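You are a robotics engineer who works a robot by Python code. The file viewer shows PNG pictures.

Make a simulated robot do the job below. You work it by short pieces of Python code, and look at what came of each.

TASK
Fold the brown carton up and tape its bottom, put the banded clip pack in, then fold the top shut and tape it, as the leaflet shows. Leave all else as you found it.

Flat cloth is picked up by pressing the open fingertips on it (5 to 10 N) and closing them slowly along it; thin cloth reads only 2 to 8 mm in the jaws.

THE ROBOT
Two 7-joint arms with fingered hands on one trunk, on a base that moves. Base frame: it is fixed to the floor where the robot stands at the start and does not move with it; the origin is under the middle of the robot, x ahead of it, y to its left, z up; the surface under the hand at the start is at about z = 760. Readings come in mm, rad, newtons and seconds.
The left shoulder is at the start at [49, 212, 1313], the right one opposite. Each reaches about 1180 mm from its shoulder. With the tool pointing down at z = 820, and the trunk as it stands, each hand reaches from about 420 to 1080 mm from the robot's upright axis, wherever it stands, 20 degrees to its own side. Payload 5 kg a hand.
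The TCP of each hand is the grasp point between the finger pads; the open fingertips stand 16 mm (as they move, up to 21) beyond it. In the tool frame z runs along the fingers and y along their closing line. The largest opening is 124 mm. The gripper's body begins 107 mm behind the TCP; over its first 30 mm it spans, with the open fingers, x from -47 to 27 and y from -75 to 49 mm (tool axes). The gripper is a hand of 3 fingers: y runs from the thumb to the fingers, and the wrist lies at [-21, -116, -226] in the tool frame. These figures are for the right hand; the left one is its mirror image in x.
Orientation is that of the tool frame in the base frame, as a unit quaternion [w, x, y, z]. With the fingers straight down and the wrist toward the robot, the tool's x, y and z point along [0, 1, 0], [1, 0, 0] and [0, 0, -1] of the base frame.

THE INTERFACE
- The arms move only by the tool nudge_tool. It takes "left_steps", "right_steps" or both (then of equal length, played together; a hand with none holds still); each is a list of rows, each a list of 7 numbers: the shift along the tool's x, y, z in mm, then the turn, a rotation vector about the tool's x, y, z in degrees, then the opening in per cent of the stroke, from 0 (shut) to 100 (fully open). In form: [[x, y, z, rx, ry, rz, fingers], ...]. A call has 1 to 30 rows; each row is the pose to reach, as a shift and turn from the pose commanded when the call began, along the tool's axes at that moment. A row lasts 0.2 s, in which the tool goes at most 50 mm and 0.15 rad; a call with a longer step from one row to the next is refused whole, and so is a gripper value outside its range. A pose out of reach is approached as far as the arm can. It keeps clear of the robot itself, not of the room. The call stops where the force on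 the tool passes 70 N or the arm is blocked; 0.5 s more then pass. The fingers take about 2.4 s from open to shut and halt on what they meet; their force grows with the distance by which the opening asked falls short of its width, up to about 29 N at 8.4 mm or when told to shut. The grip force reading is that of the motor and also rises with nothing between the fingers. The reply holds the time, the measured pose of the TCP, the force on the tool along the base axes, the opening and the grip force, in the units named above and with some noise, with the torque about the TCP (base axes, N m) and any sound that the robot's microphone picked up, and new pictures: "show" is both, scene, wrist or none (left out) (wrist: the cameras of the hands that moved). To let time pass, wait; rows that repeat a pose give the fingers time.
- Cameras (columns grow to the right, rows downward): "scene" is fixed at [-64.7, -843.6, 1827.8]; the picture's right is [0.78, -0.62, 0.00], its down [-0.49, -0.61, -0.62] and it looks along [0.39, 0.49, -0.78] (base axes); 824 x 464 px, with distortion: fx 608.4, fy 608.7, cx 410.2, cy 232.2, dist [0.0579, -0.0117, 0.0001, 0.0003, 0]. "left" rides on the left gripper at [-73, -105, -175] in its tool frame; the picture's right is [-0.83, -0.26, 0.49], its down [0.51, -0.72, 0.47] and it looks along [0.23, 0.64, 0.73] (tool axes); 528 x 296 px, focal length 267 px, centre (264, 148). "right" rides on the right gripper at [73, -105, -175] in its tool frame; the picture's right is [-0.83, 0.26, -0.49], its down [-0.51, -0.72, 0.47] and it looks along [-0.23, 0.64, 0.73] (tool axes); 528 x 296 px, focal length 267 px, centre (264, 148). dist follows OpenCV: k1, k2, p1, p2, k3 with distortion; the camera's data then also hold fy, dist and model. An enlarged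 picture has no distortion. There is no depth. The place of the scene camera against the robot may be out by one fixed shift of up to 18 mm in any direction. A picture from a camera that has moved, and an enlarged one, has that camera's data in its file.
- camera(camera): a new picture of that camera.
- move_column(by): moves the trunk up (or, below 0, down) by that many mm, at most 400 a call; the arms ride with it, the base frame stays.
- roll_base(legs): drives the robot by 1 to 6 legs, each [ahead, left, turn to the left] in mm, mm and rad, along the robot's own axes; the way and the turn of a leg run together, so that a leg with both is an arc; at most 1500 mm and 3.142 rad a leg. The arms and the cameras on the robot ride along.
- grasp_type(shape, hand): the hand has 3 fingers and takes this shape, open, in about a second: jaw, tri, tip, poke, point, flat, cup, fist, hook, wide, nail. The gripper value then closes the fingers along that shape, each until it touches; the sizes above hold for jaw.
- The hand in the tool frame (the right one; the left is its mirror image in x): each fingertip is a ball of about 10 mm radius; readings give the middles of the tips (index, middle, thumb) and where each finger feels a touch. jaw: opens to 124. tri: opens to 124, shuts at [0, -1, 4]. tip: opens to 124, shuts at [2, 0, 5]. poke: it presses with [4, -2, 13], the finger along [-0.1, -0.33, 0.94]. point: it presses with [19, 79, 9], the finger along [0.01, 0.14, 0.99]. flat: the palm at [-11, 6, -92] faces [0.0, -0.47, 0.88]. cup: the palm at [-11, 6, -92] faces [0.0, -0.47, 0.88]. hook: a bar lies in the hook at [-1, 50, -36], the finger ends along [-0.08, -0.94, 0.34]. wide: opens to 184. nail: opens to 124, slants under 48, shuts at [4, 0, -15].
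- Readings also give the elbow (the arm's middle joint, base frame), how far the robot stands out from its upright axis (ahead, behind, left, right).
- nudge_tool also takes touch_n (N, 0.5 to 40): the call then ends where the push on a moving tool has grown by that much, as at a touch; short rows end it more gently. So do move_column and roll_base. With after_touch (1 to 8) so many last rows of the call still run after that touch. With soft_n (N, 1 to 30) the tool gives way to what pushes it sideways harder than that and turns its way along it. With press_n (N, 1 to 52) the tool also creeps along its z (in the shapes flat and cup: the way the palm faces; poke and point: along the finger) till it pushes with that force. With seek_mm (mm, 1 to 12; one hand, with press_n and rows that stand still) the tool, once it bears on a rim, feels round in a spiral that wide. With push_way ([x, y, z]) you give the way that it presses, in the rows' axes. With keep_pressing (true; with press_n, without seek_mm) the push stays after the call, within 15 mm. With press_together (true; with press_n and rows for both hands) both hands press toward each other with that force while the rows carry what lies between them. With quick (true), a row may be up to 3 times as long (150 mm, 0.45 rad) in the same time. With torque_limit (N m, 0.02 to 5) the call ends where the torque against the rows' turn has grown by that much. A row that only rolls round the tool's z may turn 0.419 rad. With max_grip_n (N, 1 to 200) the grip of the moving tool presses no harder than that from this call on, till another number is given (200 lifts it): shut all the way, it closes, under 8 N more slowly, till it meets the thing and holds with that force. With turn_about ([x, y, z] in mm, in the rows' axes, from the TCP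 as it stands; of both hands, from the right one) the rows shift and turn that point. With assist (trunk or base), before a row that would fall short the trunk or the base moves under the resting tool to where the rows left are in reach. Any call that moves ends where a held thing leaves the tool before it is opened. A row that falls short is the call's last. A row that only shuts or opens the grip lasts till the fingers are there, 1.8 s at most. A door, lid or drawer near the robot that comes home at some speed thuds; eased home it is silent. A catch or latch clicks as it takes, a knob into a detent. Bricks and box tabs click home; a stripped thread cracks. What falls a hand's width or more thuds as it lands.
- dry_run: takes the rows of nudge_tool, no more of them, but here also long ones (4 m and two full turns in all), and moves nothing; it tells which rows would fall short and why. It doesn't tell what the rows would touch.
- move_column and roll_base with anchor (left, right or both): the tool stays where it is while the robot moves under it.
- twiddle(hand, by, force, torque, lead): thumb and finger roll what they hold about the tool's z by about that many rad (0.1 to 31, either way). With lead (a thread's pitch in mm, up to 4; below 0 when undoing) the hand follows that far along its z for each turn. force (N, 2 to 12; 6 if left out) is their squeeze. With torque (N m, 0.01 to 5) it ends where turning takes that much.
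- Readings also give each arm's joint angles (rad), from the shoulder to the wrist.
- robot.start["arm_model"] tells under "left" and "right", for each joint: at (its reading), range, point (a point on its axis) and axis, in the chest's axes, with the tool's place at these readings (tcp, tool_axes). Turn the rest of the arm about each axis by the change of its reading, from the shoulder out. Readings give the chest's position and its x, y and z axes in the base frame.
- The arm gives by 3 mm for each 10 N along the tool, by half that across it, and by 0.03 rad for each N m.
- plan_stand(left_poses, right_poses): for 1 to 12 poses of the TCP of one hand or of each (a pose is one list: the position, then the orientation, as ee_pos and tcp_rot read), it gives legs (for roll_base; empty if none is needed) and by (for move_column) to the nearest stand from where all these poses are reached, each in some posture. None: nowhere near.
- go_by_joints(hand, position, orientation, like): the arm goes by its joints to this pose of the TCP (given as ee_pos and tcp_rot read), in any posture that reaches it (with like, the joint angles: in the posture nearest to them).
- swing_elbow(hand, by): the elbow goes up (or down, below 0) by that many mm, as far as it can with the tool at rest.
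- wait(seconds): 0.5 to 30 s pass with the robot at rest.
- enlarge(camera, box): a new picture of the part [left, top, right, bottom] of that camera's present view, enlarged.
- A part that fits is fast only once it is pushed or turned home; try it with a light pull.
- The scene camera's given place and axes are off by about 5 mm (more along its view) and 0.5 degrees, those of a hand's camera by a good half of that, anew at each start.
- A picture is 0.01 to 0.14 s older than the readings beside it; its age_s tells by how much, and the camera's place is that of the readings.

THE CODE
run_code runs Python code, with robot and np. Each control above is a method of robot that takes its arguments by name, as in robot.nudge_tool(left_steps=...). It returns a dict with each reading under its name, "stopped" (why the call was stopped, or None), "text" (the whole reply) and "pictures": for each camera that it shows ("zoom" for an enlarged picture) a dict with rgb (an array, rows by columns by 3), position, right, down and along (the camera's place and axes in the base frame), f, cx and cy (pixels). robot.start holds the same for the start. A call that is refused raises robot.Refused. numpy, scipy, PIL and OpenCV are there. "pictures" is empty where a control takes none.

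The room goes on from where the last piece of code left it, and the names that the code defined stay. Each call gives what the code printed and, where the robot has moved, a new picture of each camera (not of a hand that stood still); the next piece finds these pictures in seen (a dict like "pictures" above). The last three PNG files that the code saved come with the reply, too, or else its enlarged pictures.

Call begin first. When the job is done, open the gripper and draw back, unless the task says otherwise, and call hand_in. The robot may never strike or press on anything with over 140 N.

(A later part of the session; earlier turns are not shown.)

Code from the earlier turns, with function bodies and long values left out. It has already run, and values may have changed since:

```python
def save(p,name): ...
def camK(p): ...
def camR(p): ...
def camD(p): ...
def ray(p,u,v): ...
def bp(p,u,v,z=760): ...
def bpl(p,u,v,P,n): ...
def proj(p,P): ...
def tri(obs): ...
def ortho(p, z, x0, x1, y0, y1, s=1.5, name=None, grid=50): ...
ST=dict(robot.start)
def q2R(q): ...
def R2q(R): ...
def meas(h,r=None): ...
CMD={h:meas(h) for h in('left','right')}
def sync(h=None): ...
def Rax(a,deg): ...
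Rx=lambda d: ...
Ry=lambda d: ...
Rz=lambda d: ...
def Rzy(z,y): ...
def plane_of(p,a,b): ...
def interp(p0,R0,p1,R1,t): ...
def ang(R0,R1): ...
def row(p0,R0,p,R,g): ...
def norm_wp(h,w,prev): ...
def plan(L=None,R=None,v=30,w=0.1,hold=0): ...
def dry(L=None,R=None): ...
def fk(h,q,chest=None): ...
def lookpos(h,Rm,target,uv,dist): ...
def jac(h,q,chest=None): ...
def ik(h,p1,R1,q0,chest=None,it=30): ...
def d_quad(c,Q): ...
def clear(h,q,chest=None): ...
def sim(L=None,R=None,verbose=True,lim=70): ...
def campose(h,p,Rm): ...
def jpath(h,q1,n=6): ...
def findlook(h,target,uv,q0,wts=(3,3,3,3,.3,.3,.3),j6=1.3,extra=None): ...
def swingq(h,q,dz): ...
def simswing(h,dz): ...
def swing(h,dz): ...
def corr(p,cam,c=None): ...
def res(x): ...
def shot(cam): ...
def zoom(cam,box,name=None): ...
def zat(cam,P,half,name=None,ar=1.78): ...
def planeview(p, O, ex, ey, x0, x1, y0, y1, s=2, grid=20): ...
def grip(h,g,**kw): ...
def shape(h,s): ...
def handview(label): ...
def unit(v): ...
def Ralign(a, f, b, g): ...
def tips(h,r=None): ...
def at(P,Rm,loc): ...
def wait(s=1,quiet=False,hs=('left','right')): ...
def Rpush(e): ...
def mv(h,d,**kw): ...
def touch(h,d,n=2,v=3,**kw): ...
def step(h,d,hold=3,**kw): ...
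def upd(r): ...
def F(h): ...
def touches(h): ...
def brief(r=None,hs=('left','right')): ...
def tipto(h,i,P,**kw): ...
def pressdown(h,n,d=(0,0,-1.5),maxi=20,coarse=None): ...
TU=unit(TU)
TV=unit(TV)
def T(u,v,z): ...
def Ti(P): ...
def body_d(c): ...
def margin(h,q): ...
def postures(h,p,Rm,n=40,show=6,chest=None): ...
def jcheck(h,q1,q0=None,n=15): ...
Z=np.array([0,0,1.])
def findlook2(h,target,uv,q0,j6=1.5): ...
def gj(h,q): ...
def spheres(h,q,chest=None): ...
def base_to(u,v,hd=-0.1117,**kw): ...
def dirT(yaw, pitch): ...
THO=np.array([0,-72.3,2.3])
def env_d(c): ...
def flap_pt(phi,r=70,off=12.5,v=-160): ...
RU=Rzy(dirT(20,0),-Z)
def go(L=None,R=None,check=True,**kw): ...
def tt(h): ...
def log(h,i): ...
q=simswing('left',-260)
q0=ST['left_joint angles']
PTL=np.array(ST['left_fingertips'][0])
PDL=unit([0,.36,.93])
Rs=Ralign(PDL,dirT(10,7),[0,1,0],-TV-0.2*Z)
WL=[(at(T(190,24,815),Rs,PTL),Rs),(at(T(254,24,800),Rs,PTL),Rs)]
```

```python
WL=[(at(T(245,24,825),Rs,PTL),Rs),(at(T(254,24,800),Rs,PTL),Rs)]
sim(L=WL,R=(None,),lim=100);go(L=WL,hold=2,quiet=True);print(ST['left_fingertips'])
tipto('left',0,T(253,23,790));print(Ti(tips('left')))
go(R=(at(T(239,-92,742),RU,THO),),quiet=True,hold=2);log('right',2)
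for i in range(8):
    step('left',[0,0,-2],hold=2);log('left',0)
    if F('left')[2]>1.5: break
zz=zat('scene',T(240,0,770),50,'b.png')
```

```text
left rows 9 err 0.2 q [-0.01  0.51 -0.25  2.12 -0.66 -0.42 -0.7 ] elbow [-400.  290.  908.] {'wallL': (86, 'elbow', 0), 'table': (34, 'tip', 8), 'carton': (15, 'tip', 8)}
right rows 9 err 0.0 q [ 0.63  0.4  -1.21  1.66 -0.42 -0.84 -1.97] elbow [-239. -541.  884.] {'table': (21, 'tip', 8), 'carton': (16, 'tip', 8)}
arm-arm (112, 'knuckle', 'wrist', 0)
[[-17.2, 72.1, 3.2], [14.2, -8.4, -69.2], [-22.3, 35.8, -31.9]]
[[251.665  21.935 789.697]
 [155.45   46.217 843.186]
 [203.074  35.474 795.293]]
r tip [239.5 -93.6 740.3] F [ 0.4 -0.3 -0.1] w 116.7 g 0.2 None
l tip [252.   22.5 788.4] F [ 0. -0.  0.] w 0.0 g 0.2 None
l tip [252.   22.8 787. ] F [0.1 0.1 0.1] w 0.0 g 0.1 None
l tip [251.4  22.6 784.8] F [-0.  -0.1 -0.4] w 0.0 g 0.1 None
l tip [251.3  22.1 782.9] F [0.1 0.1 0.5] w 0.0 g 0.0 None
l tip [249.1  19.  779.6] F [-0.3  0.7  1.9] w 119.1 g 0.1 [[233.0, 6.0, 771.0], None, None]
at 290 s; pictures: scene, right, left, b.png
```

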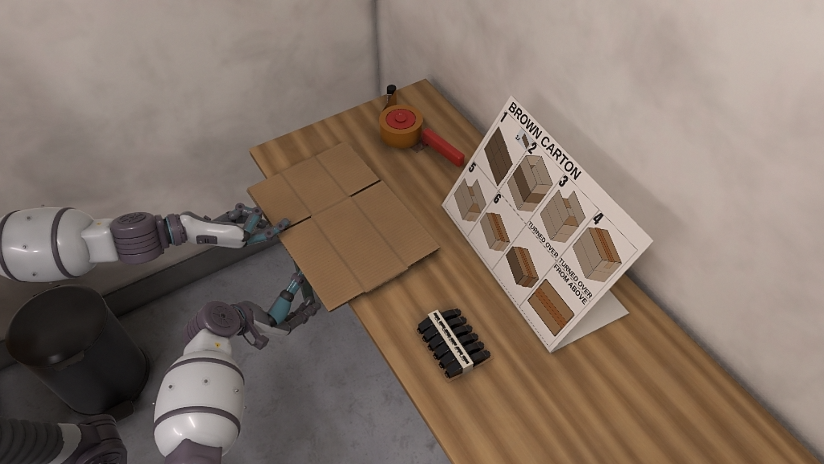

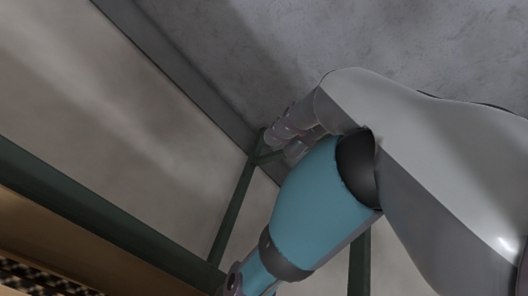

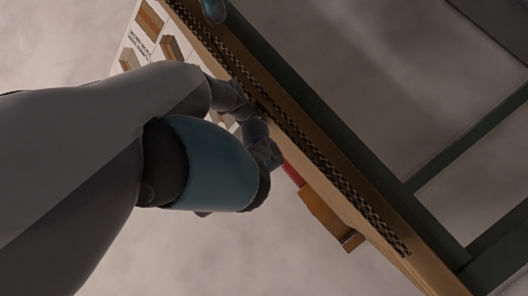

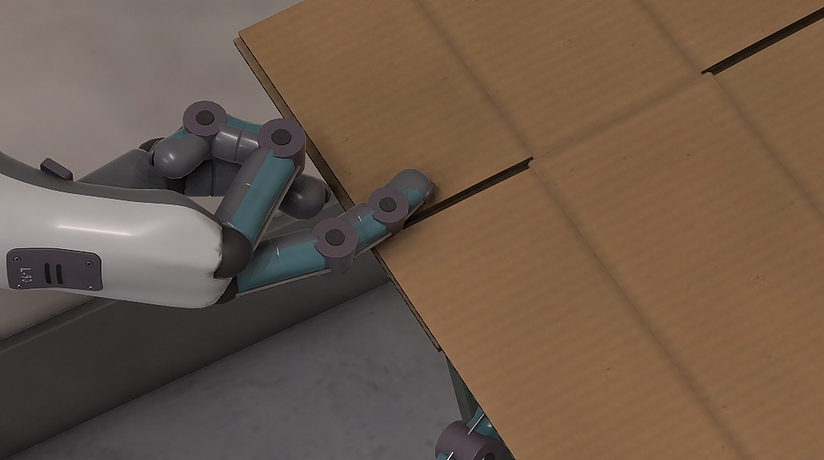

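```python
mv('left',[0,0,10],quiet=True)
Rs=Ralign(PDL,dirT(3,11),[0,1,0],-TV-0.1*Z)
go(L=(at(T(254,27,792),Rs,PTL),Rs),quiet=True,hold=2);tipto('left',0,T(254,27,784));print(Ti(tips('left')))
for i in range(9):
    go(L=(CMD['left'][0]+[0,0,-2.5],),R=(CMD['right'][0]+[0,0,4.5],),quiet=True,hold=2);log('left',0);log('right',2)
    if F('left')[2]>18: break
zz=zat('scene',T(260,-20,770),60,'b.png');A=zat('left',T(225,0,775),50,'a.png')
```

```text
[[253.396  27.646 784.03 ]
 [164.206  75.013 841.217]
 [207.629  52.226 792.249]]
l tip [254.   27.6 780.4] F [ 0.5 -0.1  0.1] w 118.9 g 0.0 None
r tip [239.8 -93.4 746.7] F [-0.1  0.3  0.4] w 116.7 g 0.1 None
l tip [254.4  27.9 781. ] F [0.2 0.3 0.8] w 118.9 g 0.0 [[256.0, 28.0, 773.0], None, None]
r tip [238.6 -93.4 750.5] F [-0.3 -0.   0.2] w 116.7 g 0.0 None
l tip [254.   29.7 780.8] F [-0.6 -0.3  3.5] w 118.9 g 0.1 [[260.0, 27.0, 772.0], None, None]
r tip [238.8 -92.6 753.5] F [ 0.  -0.4 -1.4] w 115.9 g 0.2 [None, None, [245.0, -94.0, 764.0]]
l tip [254.5  28.9 779.1] F [-1.6  0.1  7.4] w 0.0 g 0.1 [[262.0, 26.0, 770.0], None, None]
r tip [236.9 -94.2 754.9] F [ 0.2 -0.1 -1.5] w 112.5 g 0.0 None
l tip [254.1  26.8 780.5] F [-0.7  0.2 10.3] w 119.2 g 0.0 [[262.0, 25.0, 772.0], None, None]
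r tip [238.1 -92.2 761.5] F [ 0.1 -0.1 -3.2] w 113.0 g 0.0 [None, None, [239.0, -99.0, 772.0]]
l tip [252.7  27.8 777.7] F [-2.1  0.7 14.8] w 119.2 g 0.1 [[262.0, 25.0, 769.0], None, None]
r tip [238.2 -96.  760.8] F [-1.1 -0.1 -2.2] w 111.7 g 0.0 [None, None, [240.0, -100.0, 772.0]]
l tip [252.1  27.6 777.1] F [-1.1  1.4 16.9] w 119.2 g 0.1 [[262.0, 24.0, 770.0], None, None]
r tip [238.9 -95.9 762.6] F [-0.7  0.3 -3.7] w 111.0 g 0.0 [None, None, [242.0, -99.0, 773.0]]
l tip [252.6  28.1 776.9] F [-1.9  2.5 19.9] w 119.2 g 0.0 [[263.0, 25.0, 768.0], None, None]
r tip [239.  -94.8 766. ] F [-0.9  0.7 -4.5] w 110.2 g 0.0 [None, None, [242.0, -99.0, 776.0]]
at 303 s; pictures: scene, right, left, b.png, a.png
```

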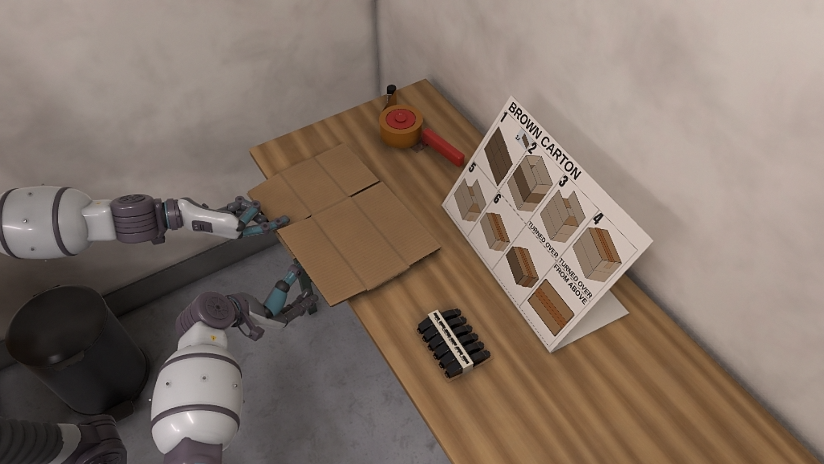

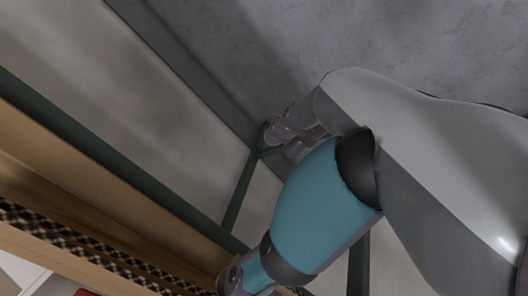

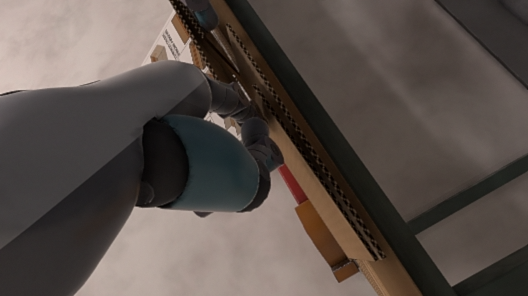

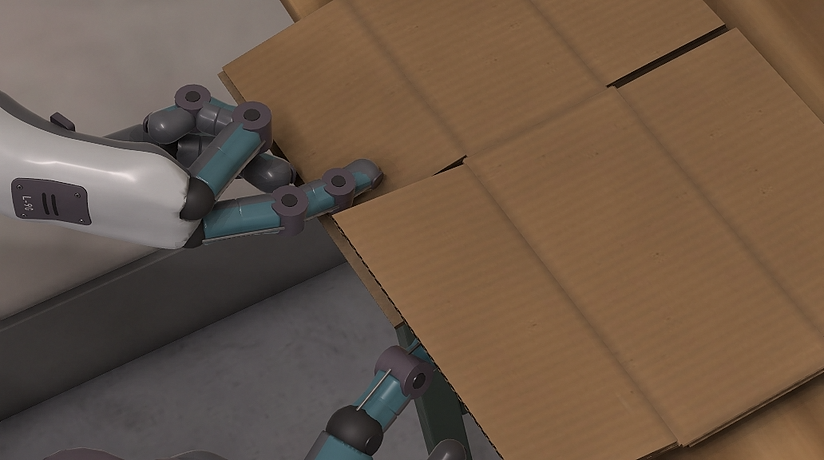

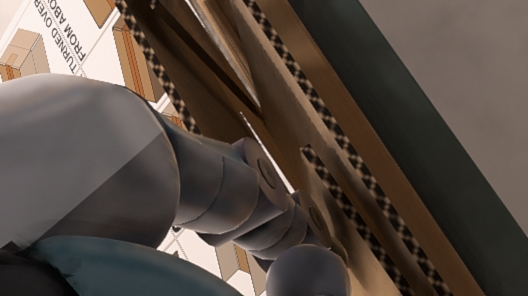

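```python
for i in range(7):
    go(R=(CMD['right'][0]+[0,0,4],),quiet=True,hold=2);log('right',2)
    if F('right')[2]<-11.5: break
wait(.5,True);log('left',0)
zz=zat('scene',T(260,-20,770),60,'b.png');A=zat('left',T(225,0,775),50,'a.png')
```

```text
r tip [238.3 -96.7 768.2] F [-1.3  1.6 -6.4] w 108.7 g 0.0 [None, None, [241.0, -101.0, 779.0]]
r tip [239.9 -96.1 771. ] F [-1.4  0.7 -8.3] w 107.8 g 0.0 [None, None, [243.0, -101.0, 782.0]]
r tip [241.4 -97.6 771.7] F [-1.2  0.1 -9.5] w 107.8 g 0.0 [None, None, [245.0, -102.0, 783.0]]
r tip [241.4 -98.2 772.5] F [ -0.7   0.  -11.8] w 106.6 g 0.2 [None, None, [245.0, -101.0, 783.0]]
l tip [253.9  26.  776.8] F [ 0.2  1.2 21. ] w 0.0 g 0.0 [[261.0, 22.0, 770.0], None, None]
at 310 s; pictures: scene, right, left, b.png, a.png
```

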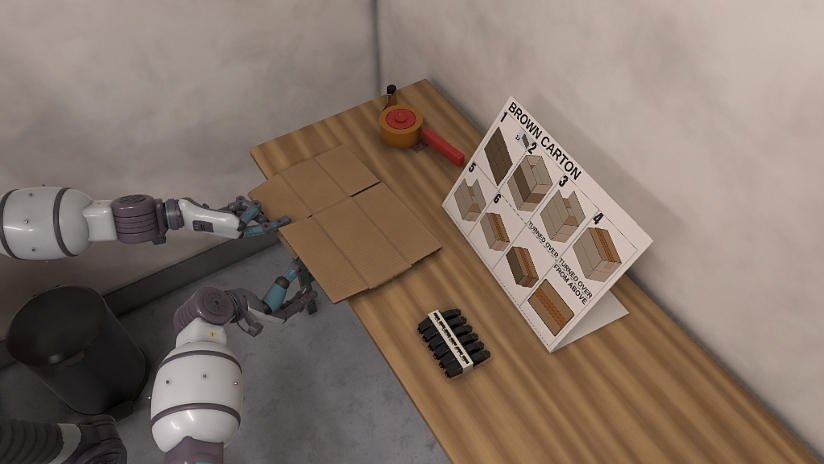

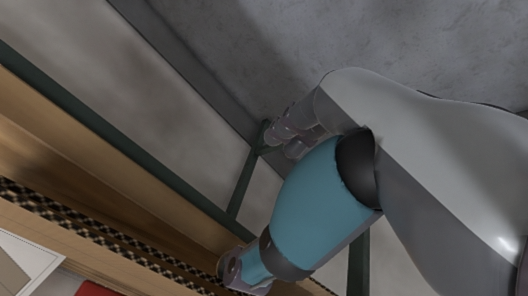

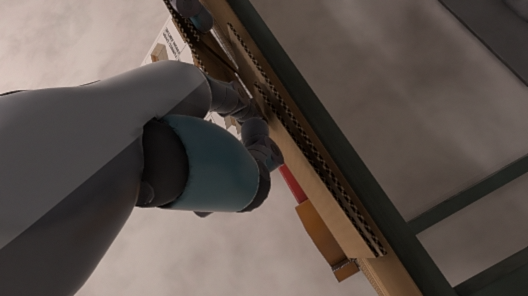

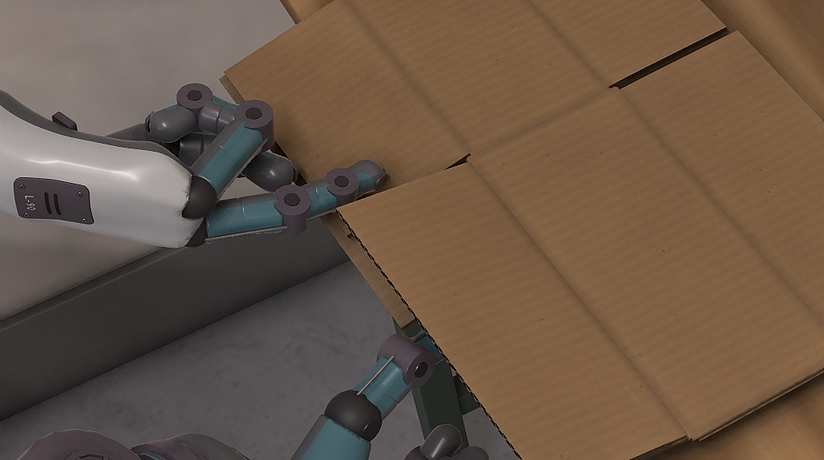

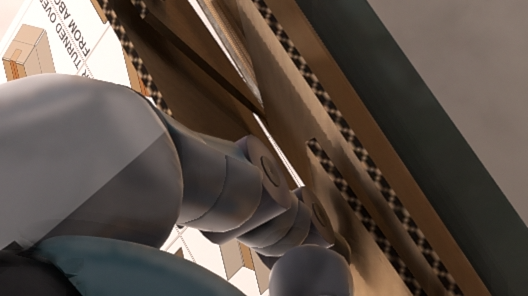

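```python
PL=shot('left')
X,e=tri([(zz,323,217),(A,310,140)]);print('Ts',Ti(X),e)
X,e=tri([(zz,403,328),(PL,228,24)]);print('Bl',Ti(X),e)
o,n=plane_of(A,(112,22),(165,115));print('Tl',Ti(bpl(zz,339,206,o,n)))
print('slit root',Ti(bpl(zz,468,156,T(0,7,0),TV)))
```

```text
Ts [218.872  13.137 765.727] [4.9, 4.9]
Bl [229.478 -68.153 753.608] [0.3, 0.3]
Tl [226.786  -3.939 796.515]
slit root [309.931   7.    777.299]
at 312 s; pictures: none, as the robot has not moved
```

```python
step('right',[0,0,3],hold=1)
for i in range(6):
    go(R=(CMD['right'][0]+10*TV,),quiet=True,hold=1,v=5);log('right',2);print('     ',Ti(F('left')).round(1))
    if abs(Ti(F('right'))[1])>14: break
wait(.5,True);log('right',2);log('left',0)
zz=zat('scene',T(260,-20,770),60,'b.png');A=zat('left',T(225,-30,775),60,'a.png')
```

```text
r tip [244.4 -92.9 774.6] F [ -1.   -4.5 -11.3] w 106.2 g 0.0 [None, None, [246.0, -97.0, 785.0]]
      [ 0.4  1.  20.8]
r tip [244.  -82.  773.1] F [ -1.5  -6.1 -11.8] w 105.7 g 0.0 [None, None, [246.0, -85.0, 784.0]]
      [ 1.4  2.8 20.7]
r tip [242.4 -70.1 771.6] F [ -2.1  -5.6 -12.4] w 105.6 g 0.0 [None, None, [242.0, -74.0, 783.0]]
      [-0.1  5.1 20.9]
r tip [240.2 -54.8 785.6] F [-0.5 -1.3 -5. ] w 109.4 g 0.0 [None, None, [243.0, -58.0, 798.0]]
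      [-0.2  4.4 21.6]
r tip [239.9 -48.  786.3] F [-0.3 -2.1 -4.3] w 109.4 g 0.1 [None, None, [242.0, -52.0, 798.0]]
      [-0.5  4.3 21.6]
r tip [240.  -36.  785.9] F [-1.  -2.2 -4.5] w 109.6 g 0.0 [None, None, [243.0, -40.0, 798.0]]
      [ 1.5  3.  20.7]
r tip [240.1 -36.1 786. ] F [-0.8 -1.7 -3.9] w 109.7 g 0.1 [None, None, [244.0, -41.0, 798.0]]
l tip [253.9  26.4 775.6] F [ 0.2  3.5 20.8] w 119.1 g 0.1 [[263.0, 24.0, 768.0], None, None]
at 322 s; pictures: scene, right, b.png, a.png
```

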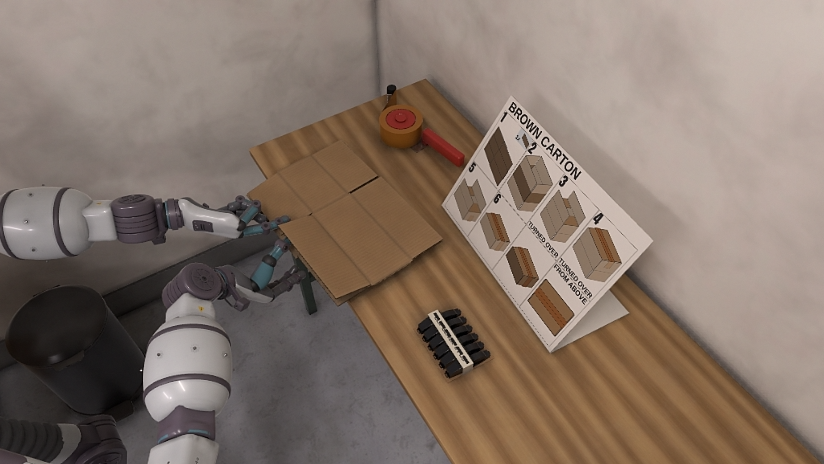

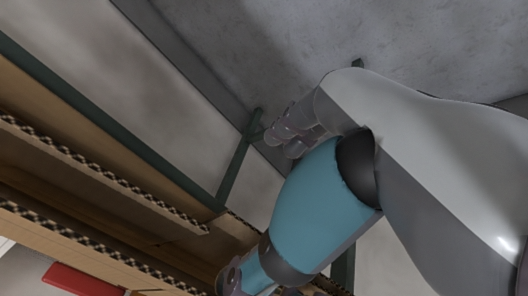

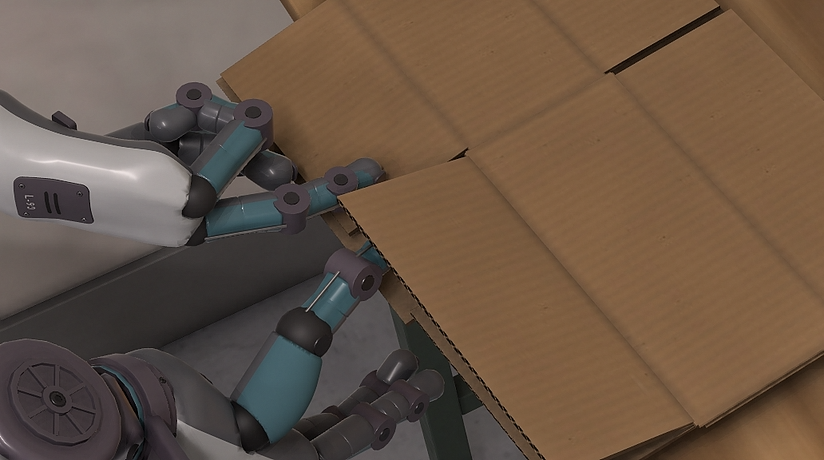

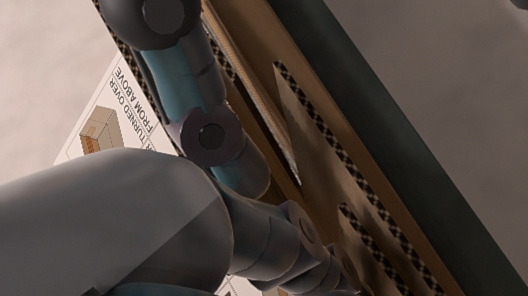

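```python
print(Ti(CMD['right'][0]),Ti(meas('right')[0]),ST['right_fingertips'])
p0=Ti(CMD['right'][0])
for g,z in((70,730),(50,737),(30,746),(15,753),(8,756),(0,757)):
    go(R=(T(p0[0]+3,p0[1]-3,z),None,g),quiet=True,hold=3,max_grip_n=25);log('right',2);print('     ',Ti(tips('right')[:2]).round().tolist(),Ti(F('left')).round(1))
zz=zat('scene',T(260,-20,770),60,'b.png');A=zat('left',T(225,-30,775),60,'a.png')
```

```text
[236.839 -32.787 724.7  ] [236.89  -34.201 724.4  ] [[9.4, 70.5, 4.4], [-15.1, 71.9, 5.0], [2.6, -61.6, 2.5]]
r tip [242.2 -34.9 779.8] F [-1.9 -0.3 -2.8] w 86.3 g 0.1 [None, None, [227.0, -41.0, 795.0]]
      [[246.0, -42.0, 678.0], [238.0, -20.0, 677.0]] [-0.9  3.5 19.3]
r tip [241.4 -36.3 772.4] F [-2.  -0.2 -2. ] w 54.4 g 0.0 [None, None, [226.0, -44.0, 792.0]]
      [[246.0, -44.0, 700.0], [238.0, -22.0, 698.0]] [-1.5  3.4 19.1]
r tip [240.7 -34.2 766.1] F [-3.  -1.1 -1.3] w 30.2 g 0.1 [None, None, [226.0, -42.0, 789.0]]
      [[245.0, -41.0, 725.0], [238.0, -20.0, 721.0]] [-0.7  3.6 18.9]
r tip [240.9 -34.8 767.8] F [-3.  -0.6 -1.4] w 16.2 g 0.0 [None, None, [226.0, -43.0, 790.0]]
      [[245.0, -41.0, 735.0], [237.0, -20.0, 735.0]] [-1.6  3.4 19. ]
r tip [239.9 -37.2 759.7] F [-2.6 -0.2 -0. ] w 9.6 g 7.6 [[244.0, -44.0, 748.0], [234.0, -20.0, 746.0], [242.0, -37.0, 752.0]]
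      [[245.0, -44.0, 742.0], [237.0, -21.0, 738.0]] [-1.9  3.6 18.8]
r tip [238.  -36.5 760.2] F [-3.3 -0.6 -0.8] w 8.4 g 25.5 [[242.0, -43.0, 748.0], [234.0, -21.0, 748.0], [241.0, -36.0, 752.0]]
      [[244.0, -43.0, 744.0], [236.0, -20.0, 740.0]] [-2.1  3.8 19. ]
at 331 s; pictures: scene, right, b.png, a.png
```

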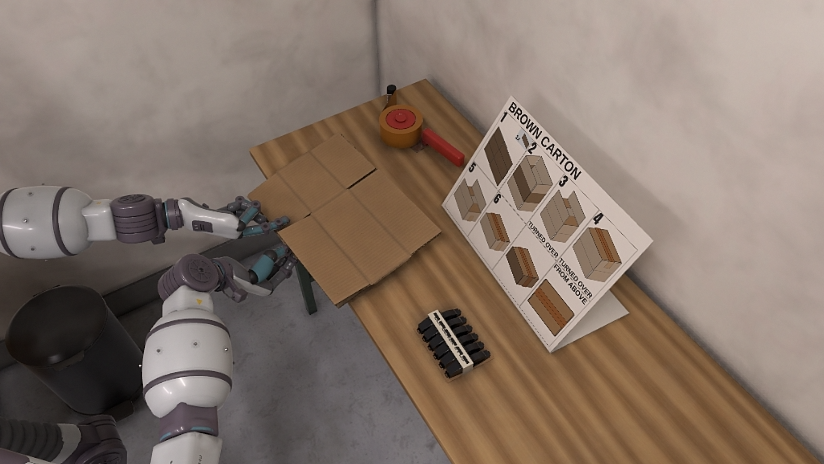

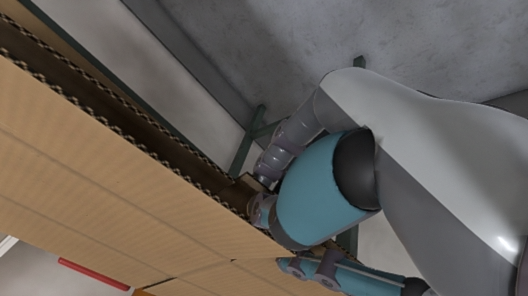

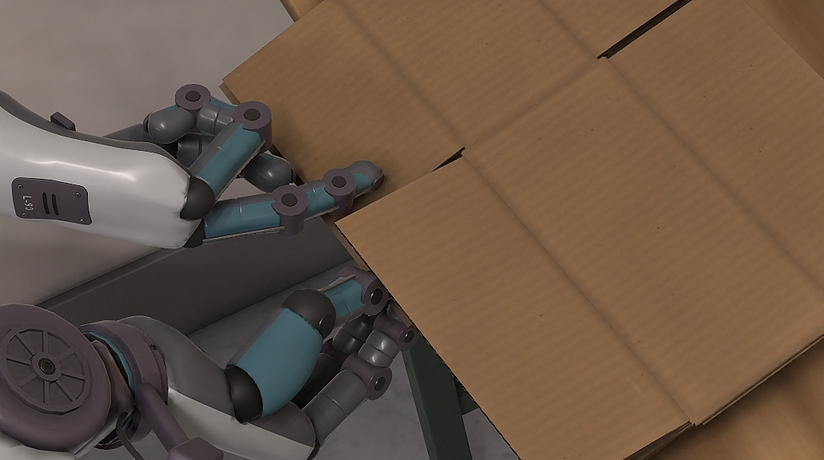

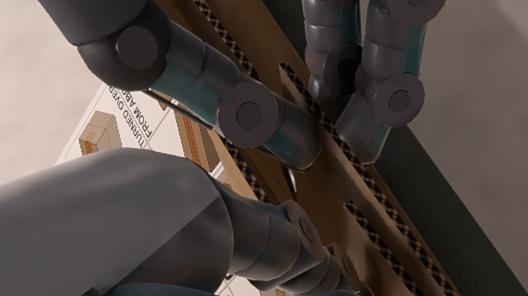

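```python
go(L=(CMD['left'][0]+[0,0,22],),R=(CMD['right'][0]+[0,0,8],),v=5,hold=2,quiet=True);log('right',2);log('left',0)
mv('left',-50*TU,quiet=True);mv('left',[0,0,0],quiet=True,hold=2)
for i in range(4):
    if Ti(tips('right')[2])[2]>770.5: break
    step('right',[0,0,2],hold=2);log('right',2)
zz=zat('scene',T(260,-20,770),60,'b.png');A=zat('left',T(225,-10,775),50,'a.png')
```

```text
r tip [241.6 -38.  770. ] F [-0.6 -0.2 -3.6] w 7.9 g 22.1 [[246.0, -45.0, 760.0], [239.0, -21.0, 758.0], [242.0, -38.0, 764.0]]
l tip [253.3  26.8 782.7] F [0.2 0.4 2.9] w 0.0 g 0.0 [[261.0, 22.0, 773.0], None, None]
r tip [241.9 -36.2 771.5] F [-0.   0.1 -0.6] w 5.6 g 17.7 [[247.0, -44.0, 761.0], [239.0, -21.0, 761.0], [243.0, -37.0, 765.0]]
at 336 s; pictures: scene, right, left, b.png, a.png
```

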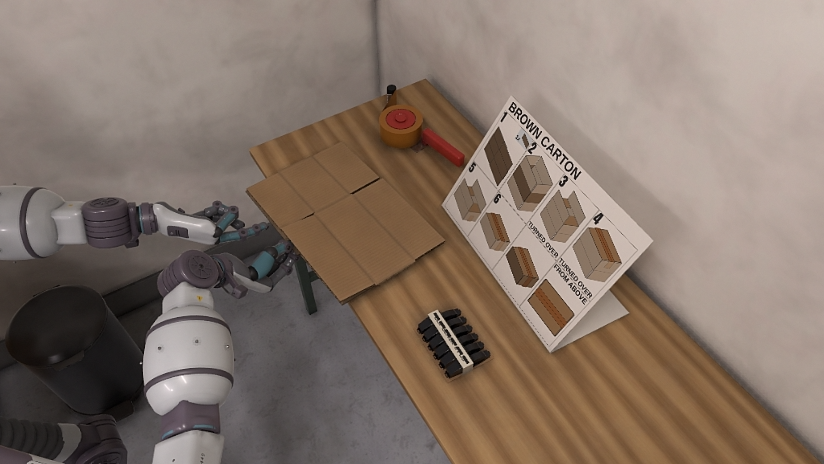

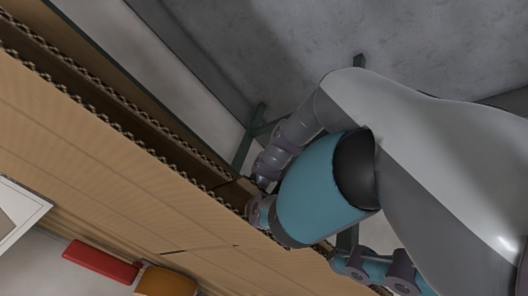

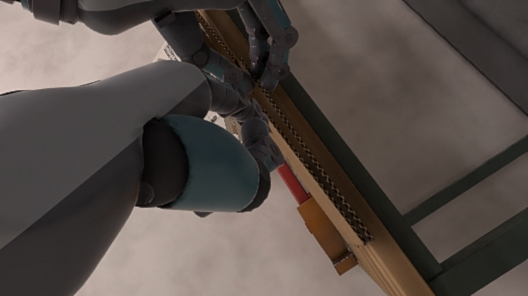

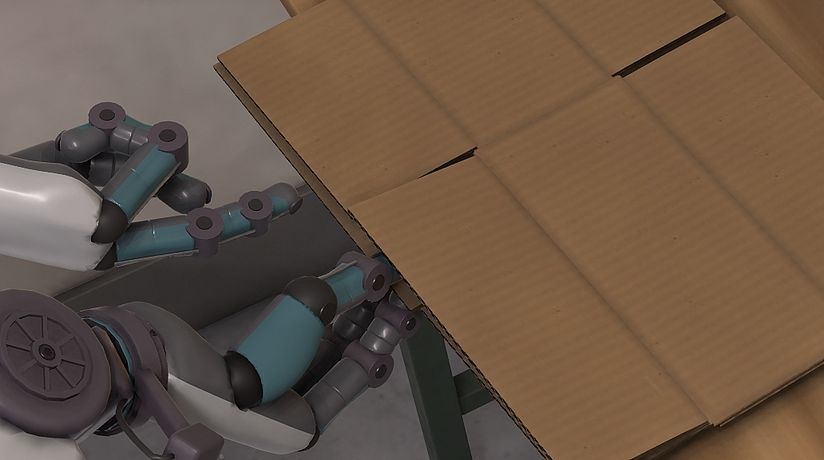

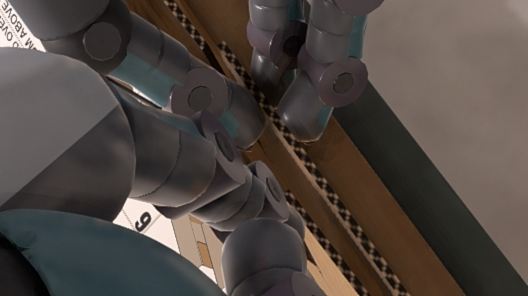

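```python
PR=shot('right')
for z in(785,790,795): print('Tl',Ti(bp(zz,352,211,z)))
print('Ts',Ti(bp(zz,345,207,774)),'root',Ti(bp(zz,477,149,775)),'Bl',Ti(bp(zz,409,309,762)),'nl',Ti(bp(zz,217,58,766.5)))
X,e=tri([(zz,352,211),(PR,313,256)]);print(Ti(X),e)
Rs=Ralign(PDL,dirT(-5,5),[0,1,0],-TV-0.1*Z)
WL=[(at(T(205,-3,776),Rs,PTL),Rs),(at(T(245,-5,776),Rs,PTL),Rs)];sim(L=WL,R=(None,),lim=60)
B=zat('right',T(228,0,785),40,'a.png')
```

```text
Tl [233.764  -1.641 785.   ]
Tl [232.787  -5.739 790.   ]
Tl [231.81   -9.837 795.   ]
Ts [233.714  12.186 774.   ] root [317.401  10.961 775.   ] Bl [236.207 -64.368 762.   ] nl [216.982 166.392 766.5  ]
[229.389  12.357 779.093] [9.5, 9.5]
left rows 4 err 0.0 q [-0.03  0.56 -0.22  2.   -0.68 -0.04 -0.53] elbow [-398.  311.  920.] {'table': (23, 'tip', 3), 'cab': (59, 'elbow', 1), 'carton': (-11, 'tip', 2)}
right rows 4 err 0.0 q [ 0.71  0.28 -1.22  1.79 -0.33 -1.1  -2.09] elbow [-195. -488.  880.] {'table': (16, 'tip', 0), 'carton': (-11, 'tip', 0)}
arm-arm (-5, 'knuckle', 'palm', 1)
at 336 s; pictures: a.png
```

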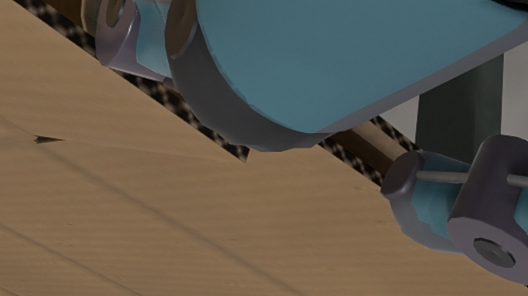

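```python
X,e=tri([(zz,352,211),(B,247,162)]);print(Ti(X),e)
for yaw in(-5,-15,-25):
    Rs=Ralign(PDL,dirT(yaw,5),[0,1,0],-TV-0.1*Z)
    WL=[(at(T(235,-4,776)-35*dirT(yaw,0),Rs,PTL),Rs),(at(T(245,-6,776),Rs,PTL),Rs)];sim(L=WL,R=(None,),lim=0)
```

```text
[232.531  -1.733 787.264] [1.7, 1.7]
left rows 4 err 0.0 q [-0.03  0.56 -0.22  2.   -0.69 -0.04 -0.52] elbow [-398.  310.  920.] {'carton': (-11, 'tip', 2)}
right rows 4 err 0.0 q [ 0.71  0.28 -1.22  1.79 -0.33 -1.1  -2.09] elbow [-195. -488.  880.] {'carton': (-11, 'tip', 0)}
arm-arm (-3, 'knuckle', 'palm', 1)
left rows 6 err 0.0 q [ 0.02  0.68 -0.25  1.93 -0.62  0.13 -0.48] elbow [-362.  354.  946.] {'carton': (-11, 'tip', 4)}
right rows 6 err 0.0 q [ 0.71  0.28 -1.22  1.79 -0.33 -1.1  -2.09] elbow [-195. -488.  880.] {'carton': (-11, 'tip', 0)}
arm-arm (-1, 'tip', 'tip', 5)
left rows 7 err 0.0 q [ 0.1   0.78 -0.29  1.85 -0.57  0.31 -0.44] elbow [-323.  384.  969.] {'carton': (-11, 'tip', 5)}
right rows 7 err 0.0 q [ 0.71  0.28 -1.22  1.79 -0.33 -1.1  -2.09] elbow [-195. -488.  880.] {'carton': (-11, 'tip', 0)}
arm-arm (-1, 'tip', 'tip', 6)
at 336 s; pictures: none, as the robot has not moved
```

```python
Rs=Ralign(PDL,dirT(-8,4),[0,1,0],-TV-0.1*Z)
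go(L=(at(T(200,2,777),Rs,PTL),Rs),v=8,touch_n=5,hold=1,quiet=True);tipto('left',0,T(208,-5,775));log('left',0)
for i in range(4):
    touch('left',6*dirT(-8,0),5,v=3,hold=2,quiet=True);log('left',0);log('right',2)
zz=zat('scene',T(260,-20,770),60,'b.png');A=zat('left',T(235,-10,775),50,'a.png')
```

```text
l tip [208.6  -6.7 774.6] F [ 0.5 -0.3 -0.2] w 0.0 g 0.0 None
l tip [214.9  -8.3 774.3] F [ 0.3 -0.2  0.2] w 0.0 g 0.1 None
r tip [241.4 -35.7 771.9] F [-0.2 -0.2 -0.4] w 5.5 g 17.5 [[247.0, -44.0, 761.0], [239.0, -20.0, 761.0], [243.0, -37.0, 765.0]]
l tip [221.4  -7.9 775.9] F [-0.1  0.   0.5] w 0.0 g 0.0 None
r tip [241.4 -35.6 771.9] F [ 0.3 -0.  -0.7] w 5.5 g 17.6 [[247.0, -43.0, 762.0], [238.0, -20.0, 761.0], [243.0, -36.0, 766.0]]
l tip [227.1  -9.  773.7] F [ 0.5 -0.3 -0.3] w 0.0 g 0.1 None
r tip [241.3 -35.6 771.9] F [ 0.   0.5 -0.2] w 5.5 g 17.5 [[247.0, -43.0, 761.0], [238.0, -20.0, 761.0], [243.0, -37.0, 764.0]]
l tip [232.3 -10.7 773.2] F [-0.1  0.1 -0.2] w 0.0 g 0.0 None
r tip [241.4 -35.7 771.9] F [-0.1  0.  -0.5] w 5.5 g 17.2 [[246.0, -42.0, 761.0], [239.0, -20.0, 762.0], [242.0, -37.0, 765.0]]
at 342 s; pictures: scene, left, b.png, a.png
```

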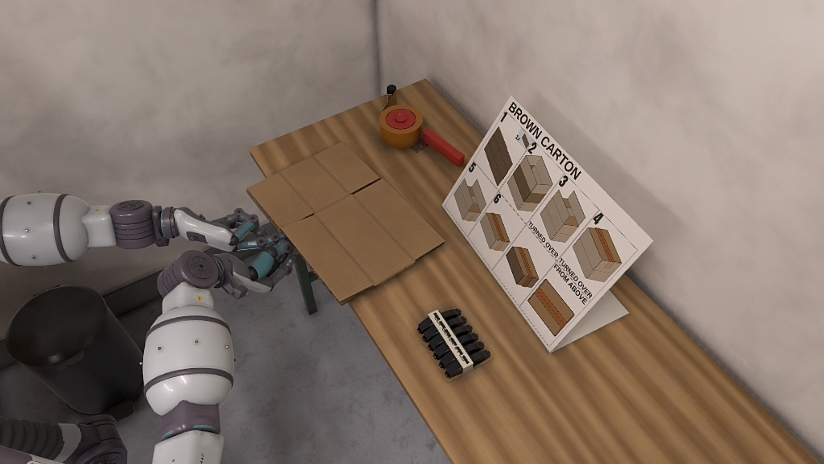

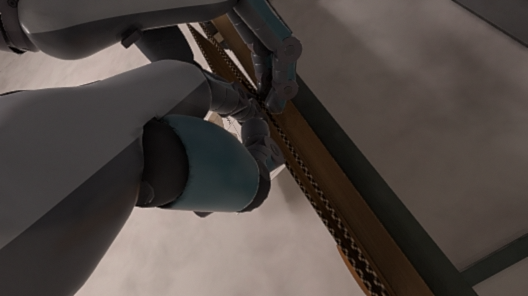

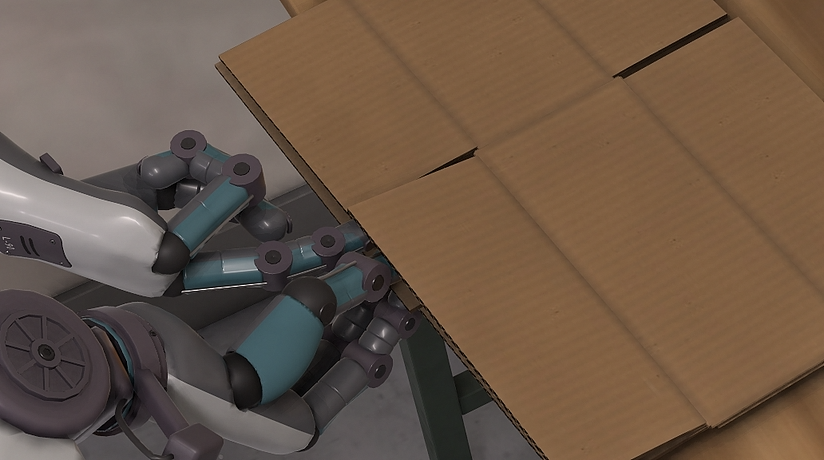

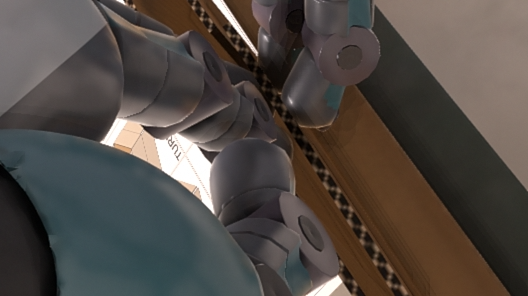

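```python
for d in((6,0,1),(6,0,3),(6,0,4),(6,0,5),(2,0,8),(0,1,8),(0,1,8)):
    touch('left',T(*d),7,v=4,hold=2,quiet=True);log('left',0);print('    R',Ti(F('right')).round(1),ST['right_grip_force'])
zz=zat('scene',T(300,-20,790),100,'b.png');A=zat('left',T(235,-10,790),70,'a.png')
```

```text
l tip [238.   -9.1 777. ] F [-0.2 -0.1  0.1] w 0.0 g 0.0 None
    R [-0.2  0.1 -1. ] 17.5
l tip [244.8  -9.  777.8] F [-0.1 -0.1 -0.5] w 0.0 g 0.0 [[247.0, -8.0, 787.0], None, None]
    R [ 0.3  0.3 -0.1] 16.7
l tip [251.3  -9.  783.4] F [-0.3 -0.5 -0.7] w 119.1 g 0.0 [[252.0, -9.0, 792.0], None, None]
    R [0.6 0.1 0.3] 17.8
l tip [255.2 -10.1 786.7] F [-0.6 -0.3 -0.9] w 119.1 g 0.1 [[258.0, -11.0, 796.0], None, None]
    R [0.7 0.5 0.2] 17.8
l tip [258.   -8.  797.5] F [-0.9 -0.5 -1.6] w 119.1 g 0.0 [[258.0, -10.0, 805.0], None, None]
    R [0.9 0.6 0.7] 24.6
l tip [258.3  -7.5 803.3] F [-0.3  0.  -1.6] w 119.1 g 0.1 [[259.0, -7.0, 811.0], None, None]
    R [ 0.3 -0.   0.6] 25.1
l tip [260.3  -7.8 811.3] F [-0.3  0.2 -1.7] w 119.1 g 0.1 [[261.0, -7.0, 821.0], None, None]
    R [ 0.4 -0.9  0.6] 25.4
at 351 s; pictures: scene, right, left, b.png, a.png
```

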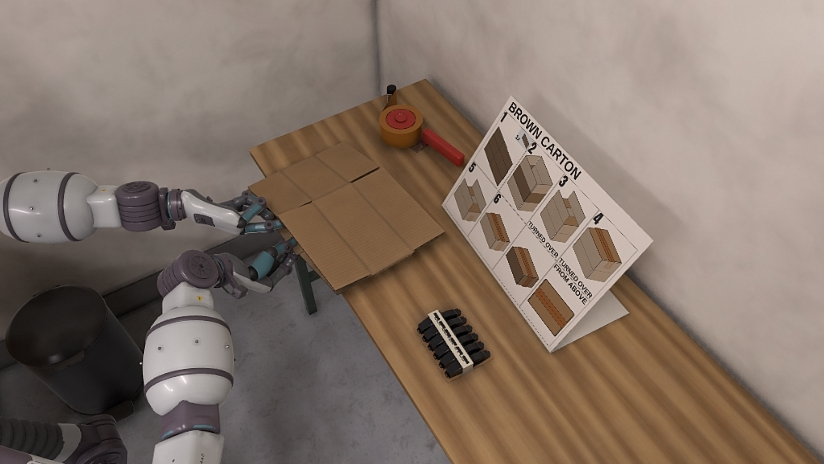

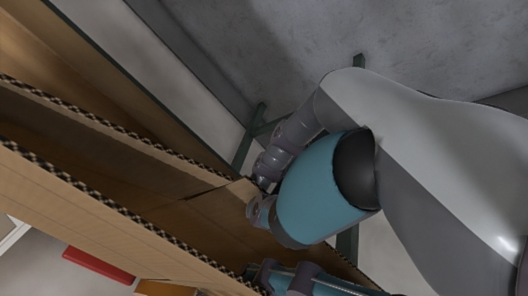

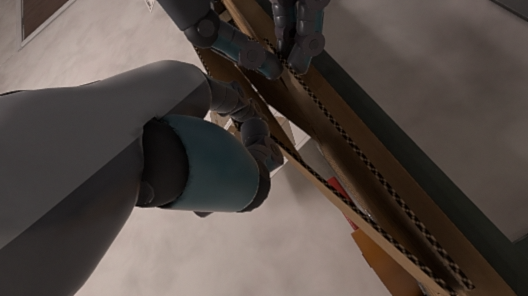

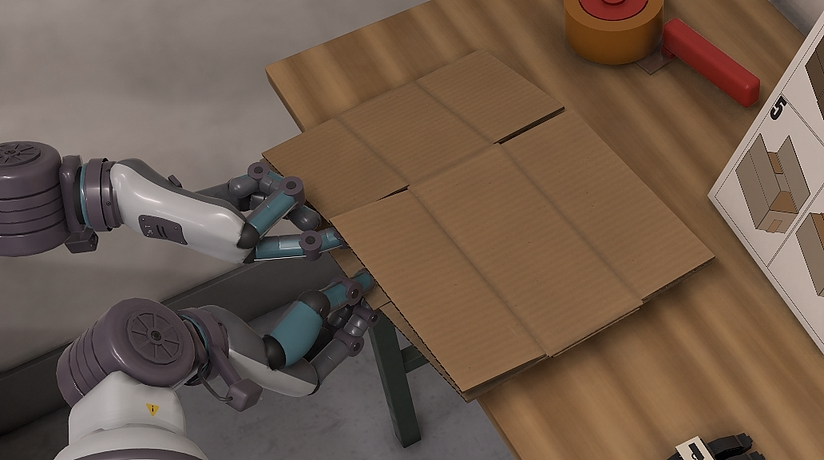

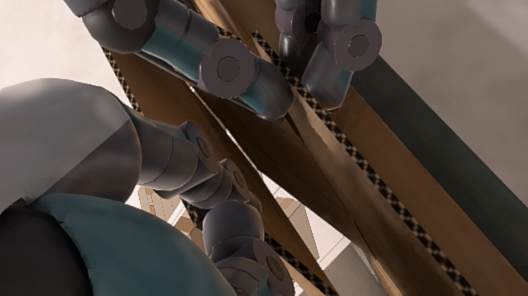

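```python
ca=dirT(4.5,0);cb=dirT(94.5,0);Hh=T(217,170,763.3)+30*ca
def arc(th,marg=0):
    t=np.radians(th);rho=167-11.5*np.tan(t/2)-marg
    return Hh+rho*(-np.cos(t)*cb+np.sin(t)*Z)+11.5*(-np.sin(t)*cb-np.cos(t)*Z)
def Rs_(th): return Ralign(PDL,dirT(np.interp(th,[25,70],[-8,10]),4),[0,1,0],-TV-0.1*Z)
for th in(20,25,45,60,90,110): print(th,Ti(arc(th)).round())
WL=[(at(arc(th,np.interp(th,[50,90],[0,10])),Rs_(th),PTL),Rs_(th)) for th in range(25,116,5)]
sim(L=WL,R=(None,),lim=60)
for k in(0,2,4,6,7):
    i0=0 if k==0 else kp+1;kp=k
    go(L=WL[i0:k+1],v=8,hold=2,quiet=True,touch_n=8);log('left',0);print('    R',Ti(F('right')).round(1),ST['right_grip_force'])
zz=zat('scene',T(300,-20,830),110,'b.png')
```

```text
20 [259.  14. 809.]
25 [259.  19. 822.]
45 [257.  50. 870.]
60 [254.  82. 896.]
90 [248. 161. 919.]
110 [244. 213. 909.]
left rows 19 err 0.4 q [-0.25  0.76  0.18  2.14 -0.55 -0.18 -0.37] elbow [-433.  404. 1010.] {'table': (51, 'tip', 0), 'cab': (57, 'elbow', 18), 'carton': (35, 'tip', 0)}
right rows 19 err 0.0 q [ 0.71  0.28 -1.22  1.79 -0.33 -1.1  -2.09] elbow [-194. -488.  880.] {'table': (17, 'tip', 18), 'carton': (-11, 'tip', 0)}
arm-arm (47, 'knuckle', 'palm', 0)
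l tip [254.8   8.8 824.8] F [-0.2 -3.8 -0.4] w 119.1 g 0.1 [[235.0, 15.0, 823.0], None, None]
    R [-0.2  4.1  0.6] 25.2
l tip [253.4  21.8 847.5] F [ 0.2 -6.1  1.1] w 0.0 g 0.1 [[233.0, 27.0, 847.0], None, None]
    R [0.3 5.9 0.3] 25.2
l tip [254.6  47.4 867.2] F [-0.5 -2.9 -0.1] w 118.9 g 0.0 [[257.0, 52.0, 873.0], None, None]
    R [0.3 2.5 0.9] 24.5
l tip [251.9  63.4 885.4] F [ 0.1 -1.4 -1.1] w 0.1 g 0.0 [[253.0, 69.0, 890.0], None, None]
    R [-0.   1.9  0.5] 17.3
l tip [251.5  76.7 893.8] F [-0.1 -1.6 -0.3] w 119.1 g 0.1 [[251.0, 82.0, 898.0], None, None]
    R [0.4 2.2 0.2] 18.6
at 360 s; pictures: scene, right, left, b.png
```

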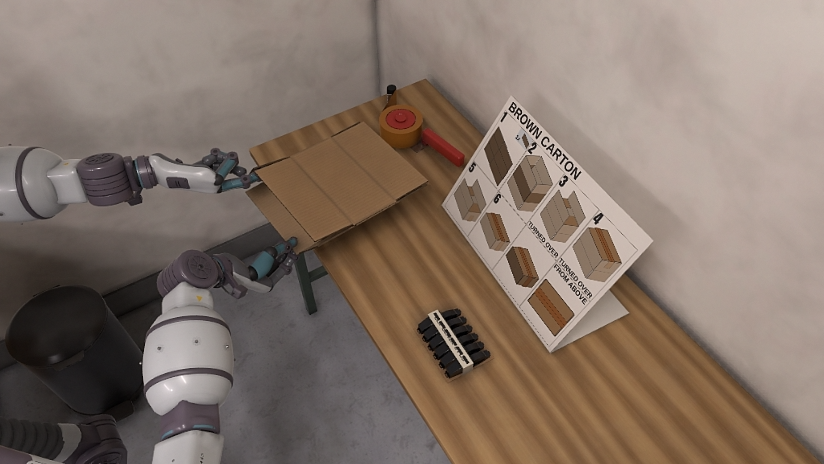

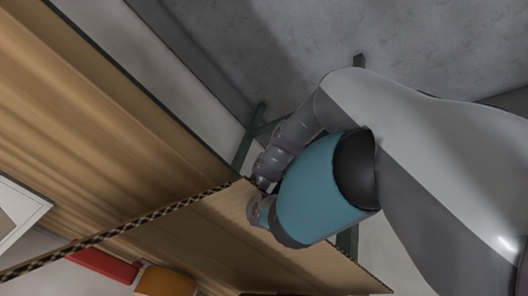

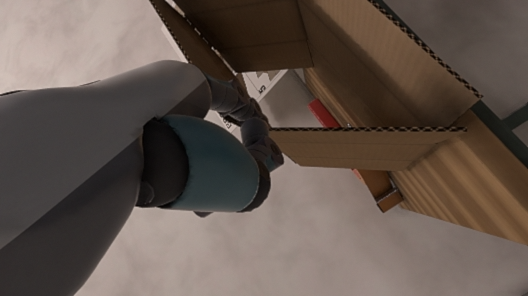

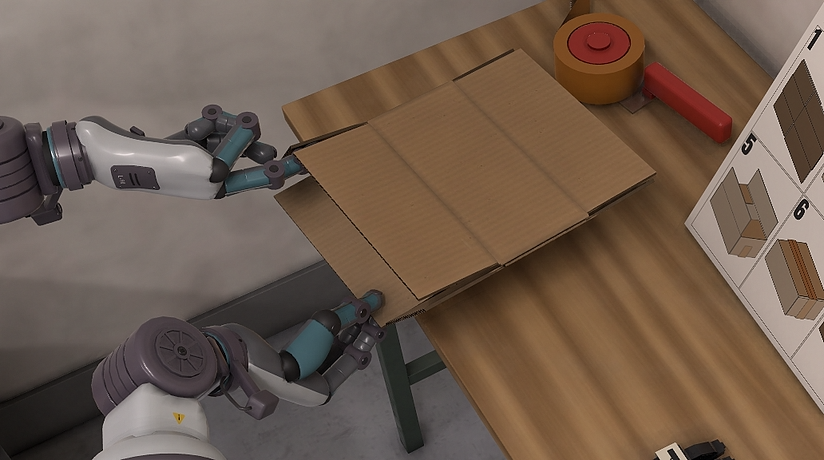

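```python
for k in(9,11,13,15,16):
    i0=kp+1;kp=k
    go(L=WL[i0:k+1],v=8,hold=2,quiet=True,touch_n=8);log('left',0);print(25+5*k,'    R',Ti(F('right')).round(1),ST['right_grip_force'])
zz=zat('scene',T(330,50,850),110,'b.png')
```

```text
l tip [250.3 102.7 903.1] F [-0.4 -1.8 -0.4] w 0.2 g 0.0 [[251.0, 110.0, 906.0], None, None]
70     R [0.4 2.4 0.7] 24.2
l tip [248.2 127.7 908. ] F [-0.6 -1.9  0.6] w 119.0 g 0.1 [[249.0, 135.0, 911.0], None, None]
80     R [0.2 2.2 0.9] 25.0
l tip [246.6 153.1 908.8] F [-0.2 -1.8  0.5] w 119.0 g 0.0 [[247.0, 162.0, 910.0], None, None]
90     R [0.2 2.1 0.5] 25.4
l tip [245.9 177.  905.8] F [-0.2 -1.2  0.4] w 119.0 g 0.0 [[246.0, 185.0, 905.0], None, None]
100     R [0.1 1.4 0.4] 17.7
l tip [243.6 190.7 903.3] F [ 0.1 -0.9  0.9] w 0.2 g 0.1 [[244.0, 199.0, 902.0], None, None]
105     R [-0.1  1.3  0.4] 17.7
at 368 s; pictures: scene, left, b.png
```

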